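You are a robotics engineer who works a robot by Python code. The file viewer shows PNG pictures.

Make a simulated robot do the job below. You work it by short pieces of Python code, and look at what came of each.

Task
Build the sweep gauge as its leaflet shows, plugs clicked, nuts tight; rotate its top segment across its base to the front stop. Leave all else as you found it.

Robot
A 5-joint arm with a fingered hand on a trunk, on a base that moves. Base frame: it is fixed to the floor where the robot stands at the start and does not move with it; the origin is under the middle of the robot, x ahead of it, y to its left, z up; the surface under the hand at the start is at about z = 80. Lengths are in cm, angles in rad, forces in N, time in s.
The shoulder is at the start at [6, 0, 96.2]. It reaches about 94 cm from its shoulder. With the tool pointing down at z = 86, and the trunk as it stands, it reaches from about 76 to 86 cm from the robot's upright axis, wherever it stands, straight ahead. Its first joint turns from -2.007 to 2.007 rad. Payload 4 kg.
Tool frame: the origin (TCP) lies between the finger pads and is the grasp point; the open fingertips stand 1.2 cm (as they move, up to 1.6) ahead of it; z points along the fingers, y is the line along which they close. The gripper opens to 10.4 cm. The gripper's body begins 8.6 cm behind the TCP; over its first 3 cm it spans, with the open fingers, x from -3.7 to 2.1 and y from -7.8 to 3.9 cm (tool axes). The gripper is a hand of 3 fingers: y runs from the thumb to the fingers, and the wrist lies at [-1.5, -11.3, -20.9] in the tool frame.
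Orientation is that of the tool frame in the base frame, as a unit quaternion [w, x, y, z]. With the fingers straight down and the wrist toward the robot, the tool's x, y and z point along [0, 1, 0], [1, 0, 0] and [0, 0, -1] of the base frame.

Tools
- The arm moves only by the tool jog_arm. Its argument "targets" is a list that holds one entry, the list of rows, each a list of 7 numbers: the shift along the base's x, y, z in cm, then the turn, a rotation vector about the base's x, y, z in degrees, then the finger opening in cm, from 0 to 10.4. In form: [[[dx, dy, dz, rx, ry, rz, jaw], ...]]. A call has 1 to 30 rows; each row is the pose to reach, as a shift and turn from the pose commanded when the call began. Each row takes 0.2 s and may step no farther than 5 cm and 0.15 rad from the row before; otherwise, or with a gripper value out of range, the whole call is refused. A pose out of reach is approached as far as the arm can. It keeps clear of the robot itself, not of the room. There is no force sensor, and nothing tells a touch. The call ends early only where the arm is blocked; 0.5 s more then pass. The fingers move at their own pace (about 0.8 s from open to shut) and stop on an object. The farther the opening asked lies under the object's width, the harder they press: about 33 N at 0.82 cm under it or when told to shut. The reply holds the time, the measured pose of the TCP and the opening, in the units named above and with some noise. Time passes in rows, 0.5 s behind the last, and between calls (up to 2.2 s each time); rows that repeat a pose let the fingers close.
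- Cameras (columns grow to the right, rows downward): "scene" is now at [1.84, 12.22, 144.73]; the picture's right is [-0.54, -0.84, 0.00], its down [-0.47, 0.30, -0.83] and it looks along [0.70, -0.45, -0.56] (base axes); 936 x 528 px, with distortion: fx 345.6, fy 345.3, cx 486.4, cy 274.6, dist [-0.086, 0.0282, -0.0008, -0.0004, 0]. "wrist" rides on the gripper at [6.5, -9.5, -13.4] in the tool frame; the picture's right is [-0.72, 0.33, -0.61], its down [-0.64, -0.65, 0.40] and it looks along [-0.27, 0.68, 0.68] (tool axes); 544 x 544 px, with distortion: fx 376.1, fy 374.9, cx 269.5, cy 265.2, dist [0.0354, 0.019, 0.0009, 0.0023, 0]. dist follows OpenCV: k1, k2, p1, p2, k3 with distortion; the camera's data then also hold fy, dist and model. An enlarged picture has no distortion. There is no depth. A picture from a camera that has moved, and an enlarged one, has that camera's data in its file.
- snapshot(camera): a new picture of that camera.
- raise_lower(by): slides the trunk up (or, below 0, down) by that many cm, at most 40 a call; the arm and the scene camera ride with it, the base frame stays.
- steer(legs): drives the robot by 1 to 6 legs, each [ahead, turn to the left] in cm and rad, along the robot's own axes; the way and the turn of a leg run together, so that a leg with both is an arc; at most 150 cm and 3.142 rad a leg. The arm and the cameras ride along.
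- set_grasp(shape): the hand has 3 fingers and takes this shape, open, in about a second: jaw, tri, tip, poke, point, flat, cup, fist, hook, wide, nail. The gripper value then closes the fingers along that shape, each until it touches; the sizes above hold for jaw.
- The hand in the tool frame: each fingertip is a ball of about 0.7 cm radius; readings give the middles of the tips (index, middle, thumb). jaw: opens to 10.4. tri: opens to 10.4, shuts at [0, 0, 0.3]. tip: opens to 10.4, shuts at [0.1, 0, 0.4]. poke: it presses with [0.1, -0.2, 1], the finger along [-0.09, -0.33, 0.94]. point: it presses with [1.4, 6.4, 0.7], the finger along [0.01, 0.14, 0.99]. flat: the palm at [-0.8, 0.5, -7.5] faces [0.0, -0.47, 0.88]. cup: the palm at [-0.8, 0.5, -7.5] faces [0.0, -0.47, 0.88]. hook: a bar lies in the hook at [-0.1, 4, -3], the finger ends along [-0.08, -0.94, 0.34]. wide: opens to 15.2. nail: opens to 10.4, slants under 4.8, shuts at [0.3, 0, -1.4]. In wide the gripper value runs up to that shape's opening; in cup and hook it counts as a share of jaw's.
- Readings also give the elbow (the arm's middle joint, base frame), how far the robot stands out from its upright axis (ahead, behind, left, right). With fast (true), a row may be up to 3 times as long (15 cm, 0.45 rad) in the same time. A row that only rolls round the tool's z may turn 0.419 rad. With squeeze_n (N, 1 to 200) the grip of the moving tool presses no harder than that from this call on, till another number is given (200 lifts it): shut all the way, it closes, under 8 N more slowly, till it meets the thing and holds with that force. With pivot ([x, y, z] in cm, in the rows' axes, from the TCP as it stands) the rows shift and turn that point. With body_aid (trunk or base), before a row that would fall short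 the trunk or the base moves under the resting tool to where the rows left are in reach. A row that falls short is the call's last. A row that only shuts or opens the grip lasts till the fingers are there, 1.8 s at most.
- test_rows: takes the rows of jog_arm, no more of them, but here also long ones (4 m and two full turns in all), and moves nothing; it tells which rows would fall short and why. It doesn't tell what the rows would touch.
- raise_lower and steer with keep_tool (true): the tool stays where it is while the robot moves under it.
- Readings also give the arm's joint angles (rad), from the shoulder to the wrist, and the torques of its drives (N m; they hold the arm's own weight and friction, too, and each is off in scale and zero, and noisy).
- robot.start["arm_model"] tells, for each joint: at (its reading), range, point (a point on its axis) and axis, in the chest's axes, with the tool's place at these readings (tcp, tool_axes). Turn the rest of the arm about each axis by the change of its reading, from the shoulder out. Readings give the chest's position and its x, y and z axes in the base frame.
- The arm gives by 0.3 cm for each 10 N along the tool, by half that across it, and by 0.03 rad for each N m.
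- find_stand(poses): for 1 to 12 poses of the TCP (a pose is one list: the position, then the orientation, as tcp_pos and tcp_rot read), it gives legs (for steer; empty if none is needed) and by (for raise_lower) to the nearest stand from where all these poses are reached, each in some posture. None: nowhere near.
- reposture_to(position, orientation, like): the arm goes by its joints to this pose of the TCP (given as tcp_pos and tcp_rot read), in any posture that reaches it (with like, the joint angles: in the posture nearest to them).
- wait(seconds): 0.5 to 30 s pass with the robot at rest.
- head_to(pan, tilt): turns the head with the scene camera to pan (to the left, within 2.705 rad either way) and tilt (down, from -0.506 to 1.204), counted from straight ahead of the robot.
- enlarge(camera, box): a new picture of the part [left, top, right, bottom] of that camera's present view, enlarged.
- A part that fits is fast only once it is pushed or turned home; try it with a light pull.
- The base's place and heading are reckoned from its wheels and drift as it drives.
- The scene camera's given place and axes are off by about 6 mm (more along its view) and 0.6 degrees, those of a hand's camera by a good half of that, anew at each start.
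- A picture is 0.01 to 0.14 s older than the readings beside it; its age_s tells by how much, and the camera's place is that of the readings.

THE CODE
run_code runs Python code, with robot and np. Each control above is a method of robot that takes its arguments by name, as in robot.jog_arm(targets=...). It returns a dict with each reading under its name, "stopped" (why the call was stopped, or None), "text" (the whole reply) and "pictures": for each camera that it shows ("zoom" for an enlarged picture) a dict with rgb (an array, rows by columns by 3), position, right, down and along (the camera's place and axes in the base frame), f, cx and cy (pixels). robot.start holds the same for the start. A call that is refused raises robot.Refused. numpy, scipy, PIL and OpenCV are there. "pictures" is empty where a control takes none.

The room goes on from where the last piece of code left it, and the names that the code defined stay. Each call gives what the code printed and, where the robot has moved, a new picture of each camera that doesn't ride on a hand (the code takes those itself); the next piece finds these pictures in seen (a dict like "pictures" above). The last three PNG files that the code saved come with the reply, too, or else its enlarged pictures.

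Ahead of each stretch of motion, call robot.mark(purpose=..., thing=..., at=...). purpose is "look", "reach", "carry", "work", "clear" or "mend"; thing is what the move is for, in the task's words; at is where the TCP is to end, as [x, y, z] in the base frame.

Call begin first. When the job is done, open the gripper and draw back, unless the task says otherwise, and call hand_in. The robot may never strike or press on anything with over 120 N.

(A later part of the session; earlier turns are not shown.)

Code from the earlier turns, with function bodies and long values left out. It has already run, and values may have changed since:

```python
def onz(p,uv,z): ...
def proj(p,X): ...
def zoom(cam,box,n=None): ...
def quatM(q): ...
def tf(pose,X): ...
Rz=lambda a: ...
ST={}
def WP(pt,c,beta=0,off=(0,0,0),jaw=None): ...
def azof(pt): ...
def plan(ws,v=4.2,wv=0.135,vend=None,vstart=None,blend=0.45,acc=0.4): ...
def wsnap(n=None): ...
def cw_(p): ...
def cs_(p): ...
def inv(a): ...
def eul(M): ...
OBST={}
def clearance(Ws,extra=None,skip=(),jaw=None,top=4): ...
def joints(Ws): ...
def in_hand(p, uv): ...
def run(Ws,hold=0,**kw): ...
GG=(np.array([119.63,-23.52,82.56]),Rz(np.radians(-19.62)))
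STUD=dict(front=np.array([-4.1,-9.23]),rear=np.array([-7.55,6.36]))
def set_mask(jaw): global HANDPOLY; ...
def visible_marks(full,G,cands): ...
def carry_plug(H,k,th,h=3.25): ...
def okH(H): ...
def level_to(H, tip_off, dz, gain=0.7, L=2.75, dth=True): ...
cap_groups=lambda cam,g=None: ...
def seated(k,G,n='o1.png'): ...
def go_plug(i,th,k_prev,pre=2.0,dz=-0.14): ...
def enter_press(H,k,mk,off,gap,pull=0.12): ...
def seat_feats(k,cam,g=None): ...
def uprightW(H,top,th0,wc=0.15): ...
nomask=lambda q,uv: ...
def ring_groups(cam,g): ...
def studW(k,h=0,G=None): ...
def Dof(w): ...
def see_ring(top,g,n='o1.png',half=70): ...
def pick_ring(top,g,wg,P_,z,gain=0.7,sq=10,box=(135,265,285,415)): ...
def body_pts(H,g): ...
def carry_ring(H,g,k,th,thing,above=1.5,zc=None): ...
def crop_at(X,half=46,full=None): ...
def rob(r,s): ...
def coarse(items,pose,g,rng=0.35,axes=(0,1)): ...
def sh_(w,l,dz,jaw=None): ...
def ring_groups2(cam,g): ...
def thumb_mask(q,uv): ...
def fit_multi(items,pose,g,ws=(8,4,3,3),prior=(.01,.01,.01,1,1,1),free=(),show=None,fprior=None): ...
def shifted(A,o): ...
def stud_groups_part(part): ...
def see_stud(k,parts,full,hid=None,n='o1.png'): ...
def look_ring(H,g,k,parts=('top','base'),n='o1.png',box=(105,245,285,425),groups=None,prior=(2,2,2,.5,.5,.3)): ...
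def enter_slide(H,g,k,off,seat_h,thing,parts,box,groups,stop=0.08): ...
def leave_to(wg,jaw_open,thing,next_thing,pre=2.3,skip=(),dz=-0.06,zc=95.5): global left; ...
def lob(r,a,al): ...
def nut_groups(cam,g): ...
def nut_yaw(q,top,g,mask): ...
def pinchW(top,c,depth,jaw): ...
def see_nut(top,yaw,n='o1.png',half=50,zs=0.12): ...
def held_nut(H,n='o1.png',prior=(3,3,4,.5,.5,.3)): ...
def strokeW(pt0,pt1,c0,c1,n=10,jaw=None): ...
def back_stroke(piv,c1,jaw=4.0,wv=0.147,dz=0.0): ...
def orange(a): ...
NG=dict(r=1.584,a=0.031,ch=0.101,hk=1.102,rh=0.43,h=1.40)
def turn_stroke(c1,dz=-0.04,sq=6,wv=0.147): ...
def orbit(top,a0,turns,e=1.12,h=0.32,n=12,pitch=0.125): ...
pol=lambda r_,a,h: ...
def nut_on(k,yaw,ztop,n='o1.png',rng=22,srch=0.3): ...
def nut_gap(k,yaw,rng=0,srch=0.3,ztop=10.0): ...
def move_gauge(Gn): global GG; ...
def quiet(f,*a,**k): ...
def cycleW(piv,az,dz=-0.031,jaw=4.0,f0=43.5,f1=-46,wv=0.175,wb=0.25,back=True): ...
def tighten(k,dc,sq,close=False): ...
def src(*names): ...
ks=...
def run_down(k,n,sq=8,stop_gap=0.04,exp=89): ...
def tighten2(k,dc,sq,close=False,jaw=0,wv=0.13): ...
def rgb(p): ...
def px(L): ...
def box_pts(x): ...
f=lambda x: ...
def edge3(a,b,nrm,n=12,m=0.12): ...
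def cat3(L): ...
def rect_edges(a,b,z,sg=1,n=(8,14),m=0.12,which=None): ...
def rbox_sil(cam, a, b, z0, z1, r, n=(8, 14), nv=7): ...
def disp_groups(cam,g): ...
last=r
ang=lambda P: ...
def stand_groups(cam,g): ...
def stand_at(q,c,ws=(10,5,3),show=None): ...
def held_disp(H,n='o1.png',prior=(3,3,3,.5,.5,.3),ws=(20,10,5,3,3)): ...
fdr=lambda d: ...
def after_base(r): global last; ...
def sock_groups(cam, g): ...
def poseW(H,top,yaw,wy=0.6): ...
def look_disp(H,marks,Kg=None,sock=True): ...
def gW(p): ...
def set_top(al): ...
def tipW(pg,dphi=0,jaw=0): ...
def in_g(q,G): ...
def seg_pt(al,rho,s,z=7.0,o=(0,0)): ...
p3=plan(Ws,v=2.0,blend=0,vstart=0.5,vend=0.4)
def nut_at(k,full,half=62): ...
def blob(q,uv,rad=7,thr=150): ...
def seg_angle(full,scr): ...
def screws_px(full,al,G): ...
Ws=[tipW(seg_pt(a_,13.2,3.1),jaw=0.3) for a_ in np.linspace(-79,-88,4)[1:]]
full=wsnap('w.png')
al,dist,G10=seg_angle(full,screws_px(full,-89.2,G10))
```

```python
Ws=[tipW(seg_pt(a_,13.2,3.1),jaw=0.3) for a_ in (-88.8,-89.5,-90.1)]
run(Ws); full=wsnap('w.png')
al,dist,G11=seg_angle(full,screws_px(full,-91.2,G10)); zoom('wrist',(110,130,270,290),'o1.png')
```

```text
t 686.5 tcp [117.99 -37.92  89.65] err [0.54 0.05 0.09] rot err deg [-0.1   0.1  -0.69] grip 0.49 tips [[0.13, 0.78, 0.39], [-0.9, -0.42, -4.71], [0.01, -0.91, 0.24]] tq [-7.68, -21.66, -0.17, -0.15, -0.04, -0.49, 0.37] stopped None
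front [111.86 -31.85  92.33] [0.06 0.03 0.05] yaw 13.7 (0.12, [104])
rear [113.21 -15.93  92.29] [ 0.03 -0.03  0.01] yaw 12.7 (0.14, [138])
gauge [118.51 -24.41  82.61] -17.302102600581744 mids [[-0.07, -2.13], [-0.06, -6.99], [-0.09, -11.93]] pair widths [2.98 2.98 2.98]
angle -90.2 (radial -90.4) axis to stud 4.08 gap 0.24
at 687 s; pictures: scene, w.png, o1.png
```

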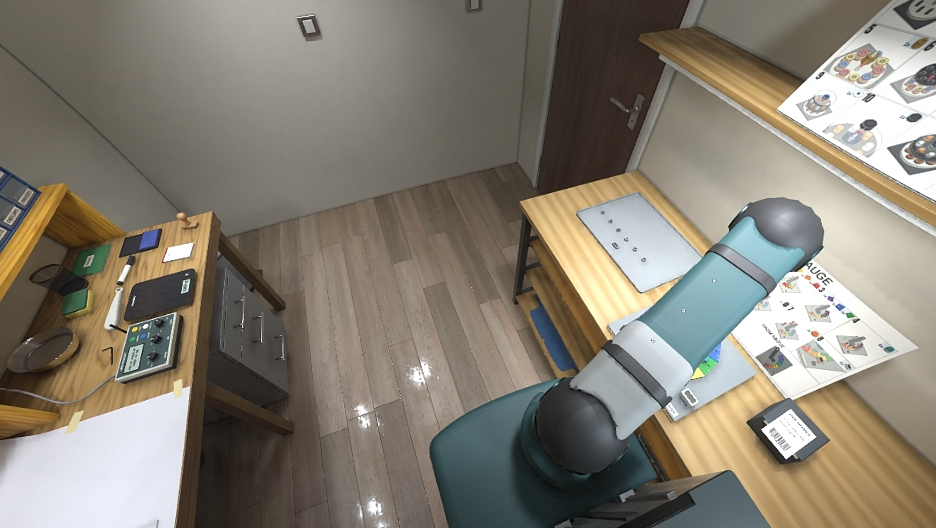

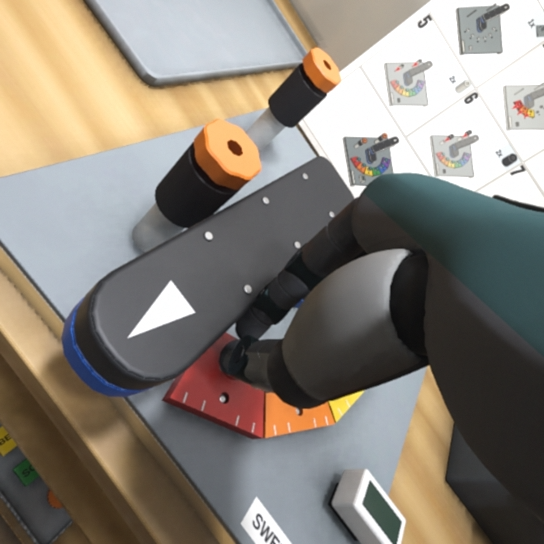

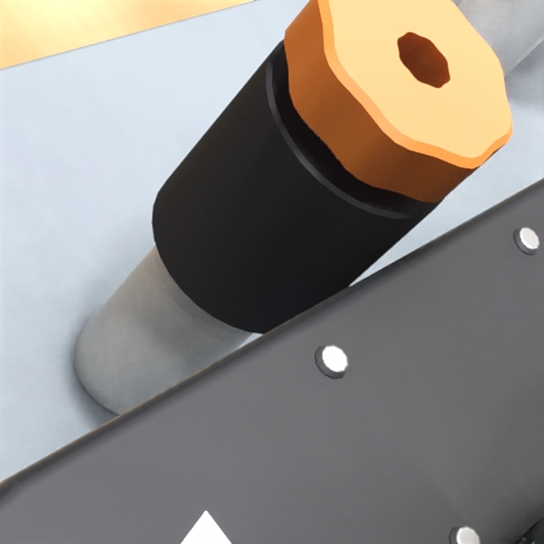

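```python
zz=zoom('wrist',(110,130,270,290)); qz=cw_(zz); print('cam in gauge',tf(inv(G11),[qz['position']])[0])
for zt in (7.0,7.3,7.6): print(zt,tf(inv(G11),onz(qz,[(130,410),(300,317),(520,193)],G11[0][2]+zt))[:,:2].round(2).tolist())
set_top(-90.2); OBST['top']=OBST['top'][:3]+(2.5,90.25)
a=tipW(seg_pt(-88,13.2,4.0),jaw=0.3); b=tipW(seg_pt(-88,13.2,5.0,z=11.5),jaw=0.3)
pe=gW([13.0,-11.0,0]); pe[2]=103; c=WP(pe,azof(pe),jaw=8.0)
pl=plan([a,b,c],vstart=0.5); clearance(pl[1:],top=4); joints(pl); print(pl.round(1))
```

```text
cam in gauge [ -0.27 -23.54  20.32]
7.0 [[-2.35, -14.38], [-2.33, -11.22], [-2.35, -5.32]]
7.3 [[-2.3, -14.59], [-2.28, -11.5], [-2.3, -5.73]]
7.6 [[-2.26, -14.8], [-2.24, -11.78], [-2.26, -6.14]]
clear: [('top', (1.1, 0, 6)), ('in red', (4.0, 0, 5)), ('nutF', (5.2, 0, 7)), ('roF', (5.7, 0, 7))]
q min [ 1.27  0.6   2.18 -0.73 -0.04] max [ 1.49  1.04  2.35 -0.45 -0.04] D 33.6..38.6
[[118.2 -38.1  89.6  -0.9  -0.    0.3]
 [119.  -38.3  90.6  -0.9  -0.    0.3]
 [119.5 -38.4  92.6  -0.9  -0.    0.4]
 [120.9 -38.5  95.   -0.9  -0.    1.4]
 [122.9 -38.6  97.6  -0.9  -0.    3.4]
 [125.1 -38.7 100.2  -0.9  -0.    5.6]
 [126.7 -38.8 102.   -0.9  -0.    7.2]
 [127.6 -38.8 103.   -0.9  -0.    8. ]]
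at 687 s; pictures: 1593_zoom.png
```

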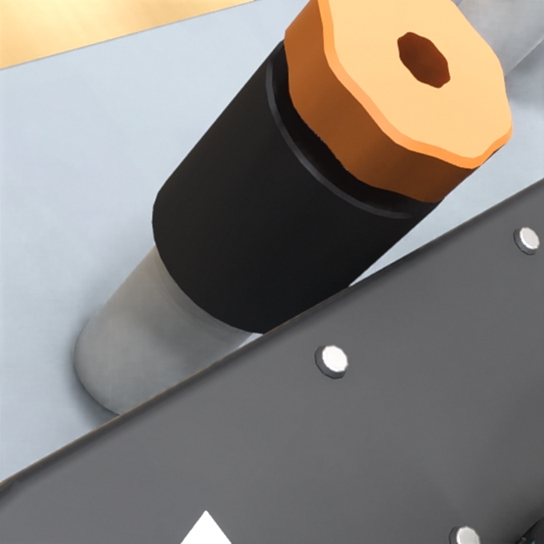

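```python
azw=np.radians(60-19.4); pe=np.array([ST['sh'][0]+41*np.cos(azw),ST['sh'][1]+41*np.sin(azw),103.5]); c=WP(pe,azof(pe),jaw=10.0)
pl=plan([a,b,c],vstart=0.5); clearance(pl[1:],top=4); joints(pl); print(len(pl))
robot.mark(purpose='clear',thing='top segment',at=[float(x) for x in pe])
run(pl,squeeze_n=30)
full=robot.snapshot(camera='scene')['pictures']['scene']; zs=zoom('scene',(590,270,790,430),'o1.png')
```

```text
clear: [('top', (1.4, 0, 5)), ('in red', (4.4, 0, 5)), ('nutF', (5.5, 0, 7)), ('roF', (6.0, 0, 7))]
q min [ 1.28  0.55  2.19 -0.73 -0.04] max [ 2.11  1.04  2.49 -0.5  -0.04] D 29.4..38.6
12
t 689.0 tcp [142.51 -51.49 101.83] err [-5.64  3.27 -1.67] rot err deg [-0.13  0.15  8.54] grip 8.37 tips [[-0.01, 4.93, 0.41], [-0.9, -0.42, -4.71], [0.03, -4.97, 0.39]] tq [0.21, -18.05, -0.08, -1.06, -0.04, -0.66, -0.03] stopped None
   !! ['out of reach, approached as far as the arm can: row 10 (row 10: joint 1 at its end (1 is at the shoulder); short by 1.4 cm and 0.035 rad)']
HALT
Traceback (most recent call last):
  File "code284", line 4, in <module>
    run(pl,squeeze_n=30)
    ~~~^^^^^^^^^^^^^^^^^
  File "code40", line 12, in run
    if report(r): print('HALT'); raise RuntimeError('move ended early')
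                                 ^^^^^^^^^^^^^^^^^^^^^^^^^^^^^^^^^^^^^^
RuntimeError: move ended early
at 689 s; pictures: scene
```

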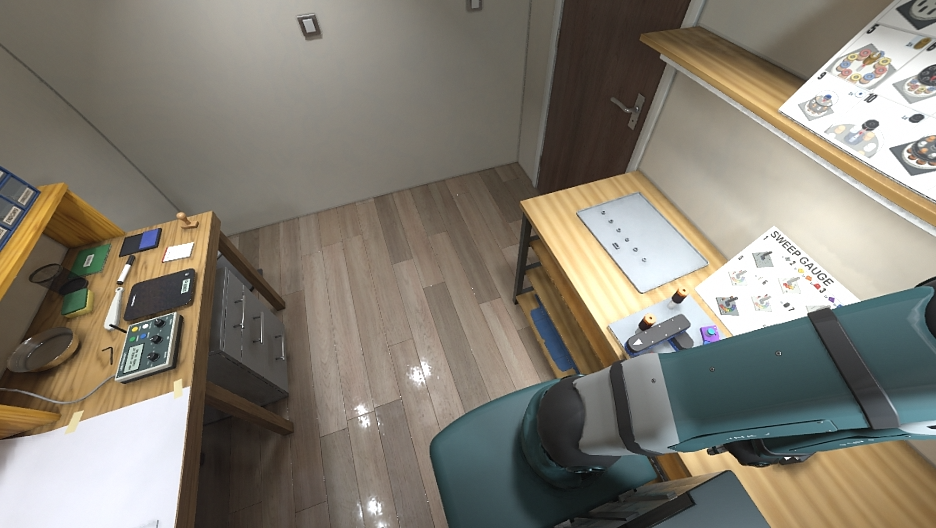

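```python
r=last; ST['p']=np.array(r['tcp_pos']); ST['M']=quatM(r['tcp_rot']); ST['jaw']=8.4
zs=zoom('scene',(610,275,740,365),'o1.png'); full=wsnap('w.png'); set_mask(8.0)
q=cw_(full); print(proj(q,[gW([18.06,-9.44,2.9])]))
zoom('scene',(560,160,920,400),'o2.png')
```

```text
[[-40.83 226.75]]
at 689 s; pictures: o1.png, w.png, o2.png
```

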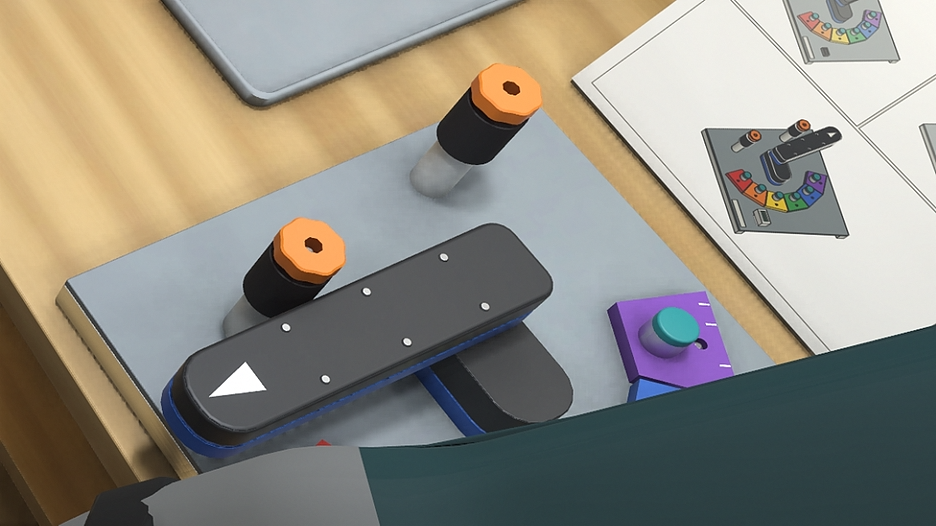

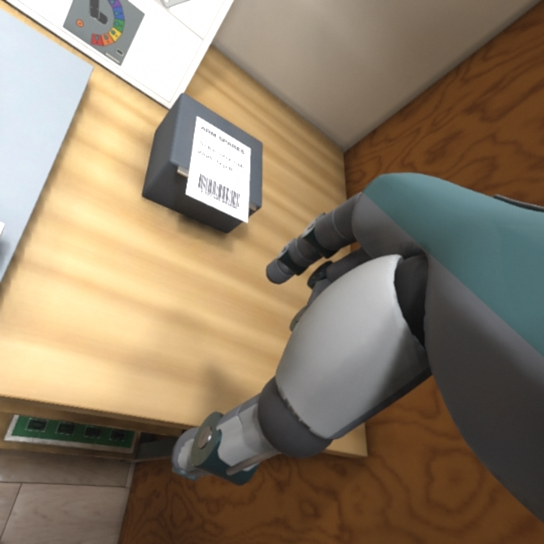

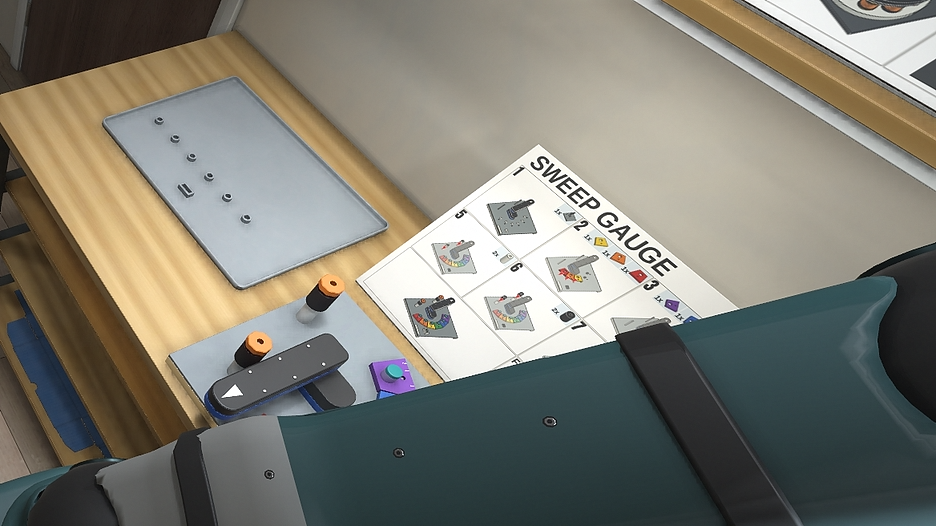

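```python
q=cs_(zs); N=onz(q,[(313.5,244.5),(511,88)],82.56+9.72); d=N[1]-N[0]; d0=np.array(STUD['rear'])-STUD['front']
yaw=np.arctan2(d[1],d[0])-np.arctan2(d0[1],d0[0]); Gf=(N[0]-Rz(yaw)@[*STUD['front'],9.72],Rz(yaw)); print(np.linalg.norm(d),np.linalg.norm(d0),Gf[0],np.degrees(yaw))
uv=np.array([blob(q,u,7,170) for u in [(444,257),(485,306),(367,291),(407,342),(286,327),(326,379)]]); X=tf(inv(Gf),onz(q,uv,82.56+7.84))[:,:2]; mid=(X[0::2]+X[1::2])/2
print(mid.round(2),np.degrees(np.arctan2(*(mid[2]-mid[0])[::-1])))
```

```text
15.90155033387609 16.033045870782768 [118.28 -24.53  82.56] -17.46615661345863
[[ -0.03  -2.13]
 [ -0.02  -7.  ]
 [  0.01 -11.97]] -89.77723790394681
at 689 s; pictures: none, as the robot has not moved
```

Request:
hand_in()

```text
Handed in.
```

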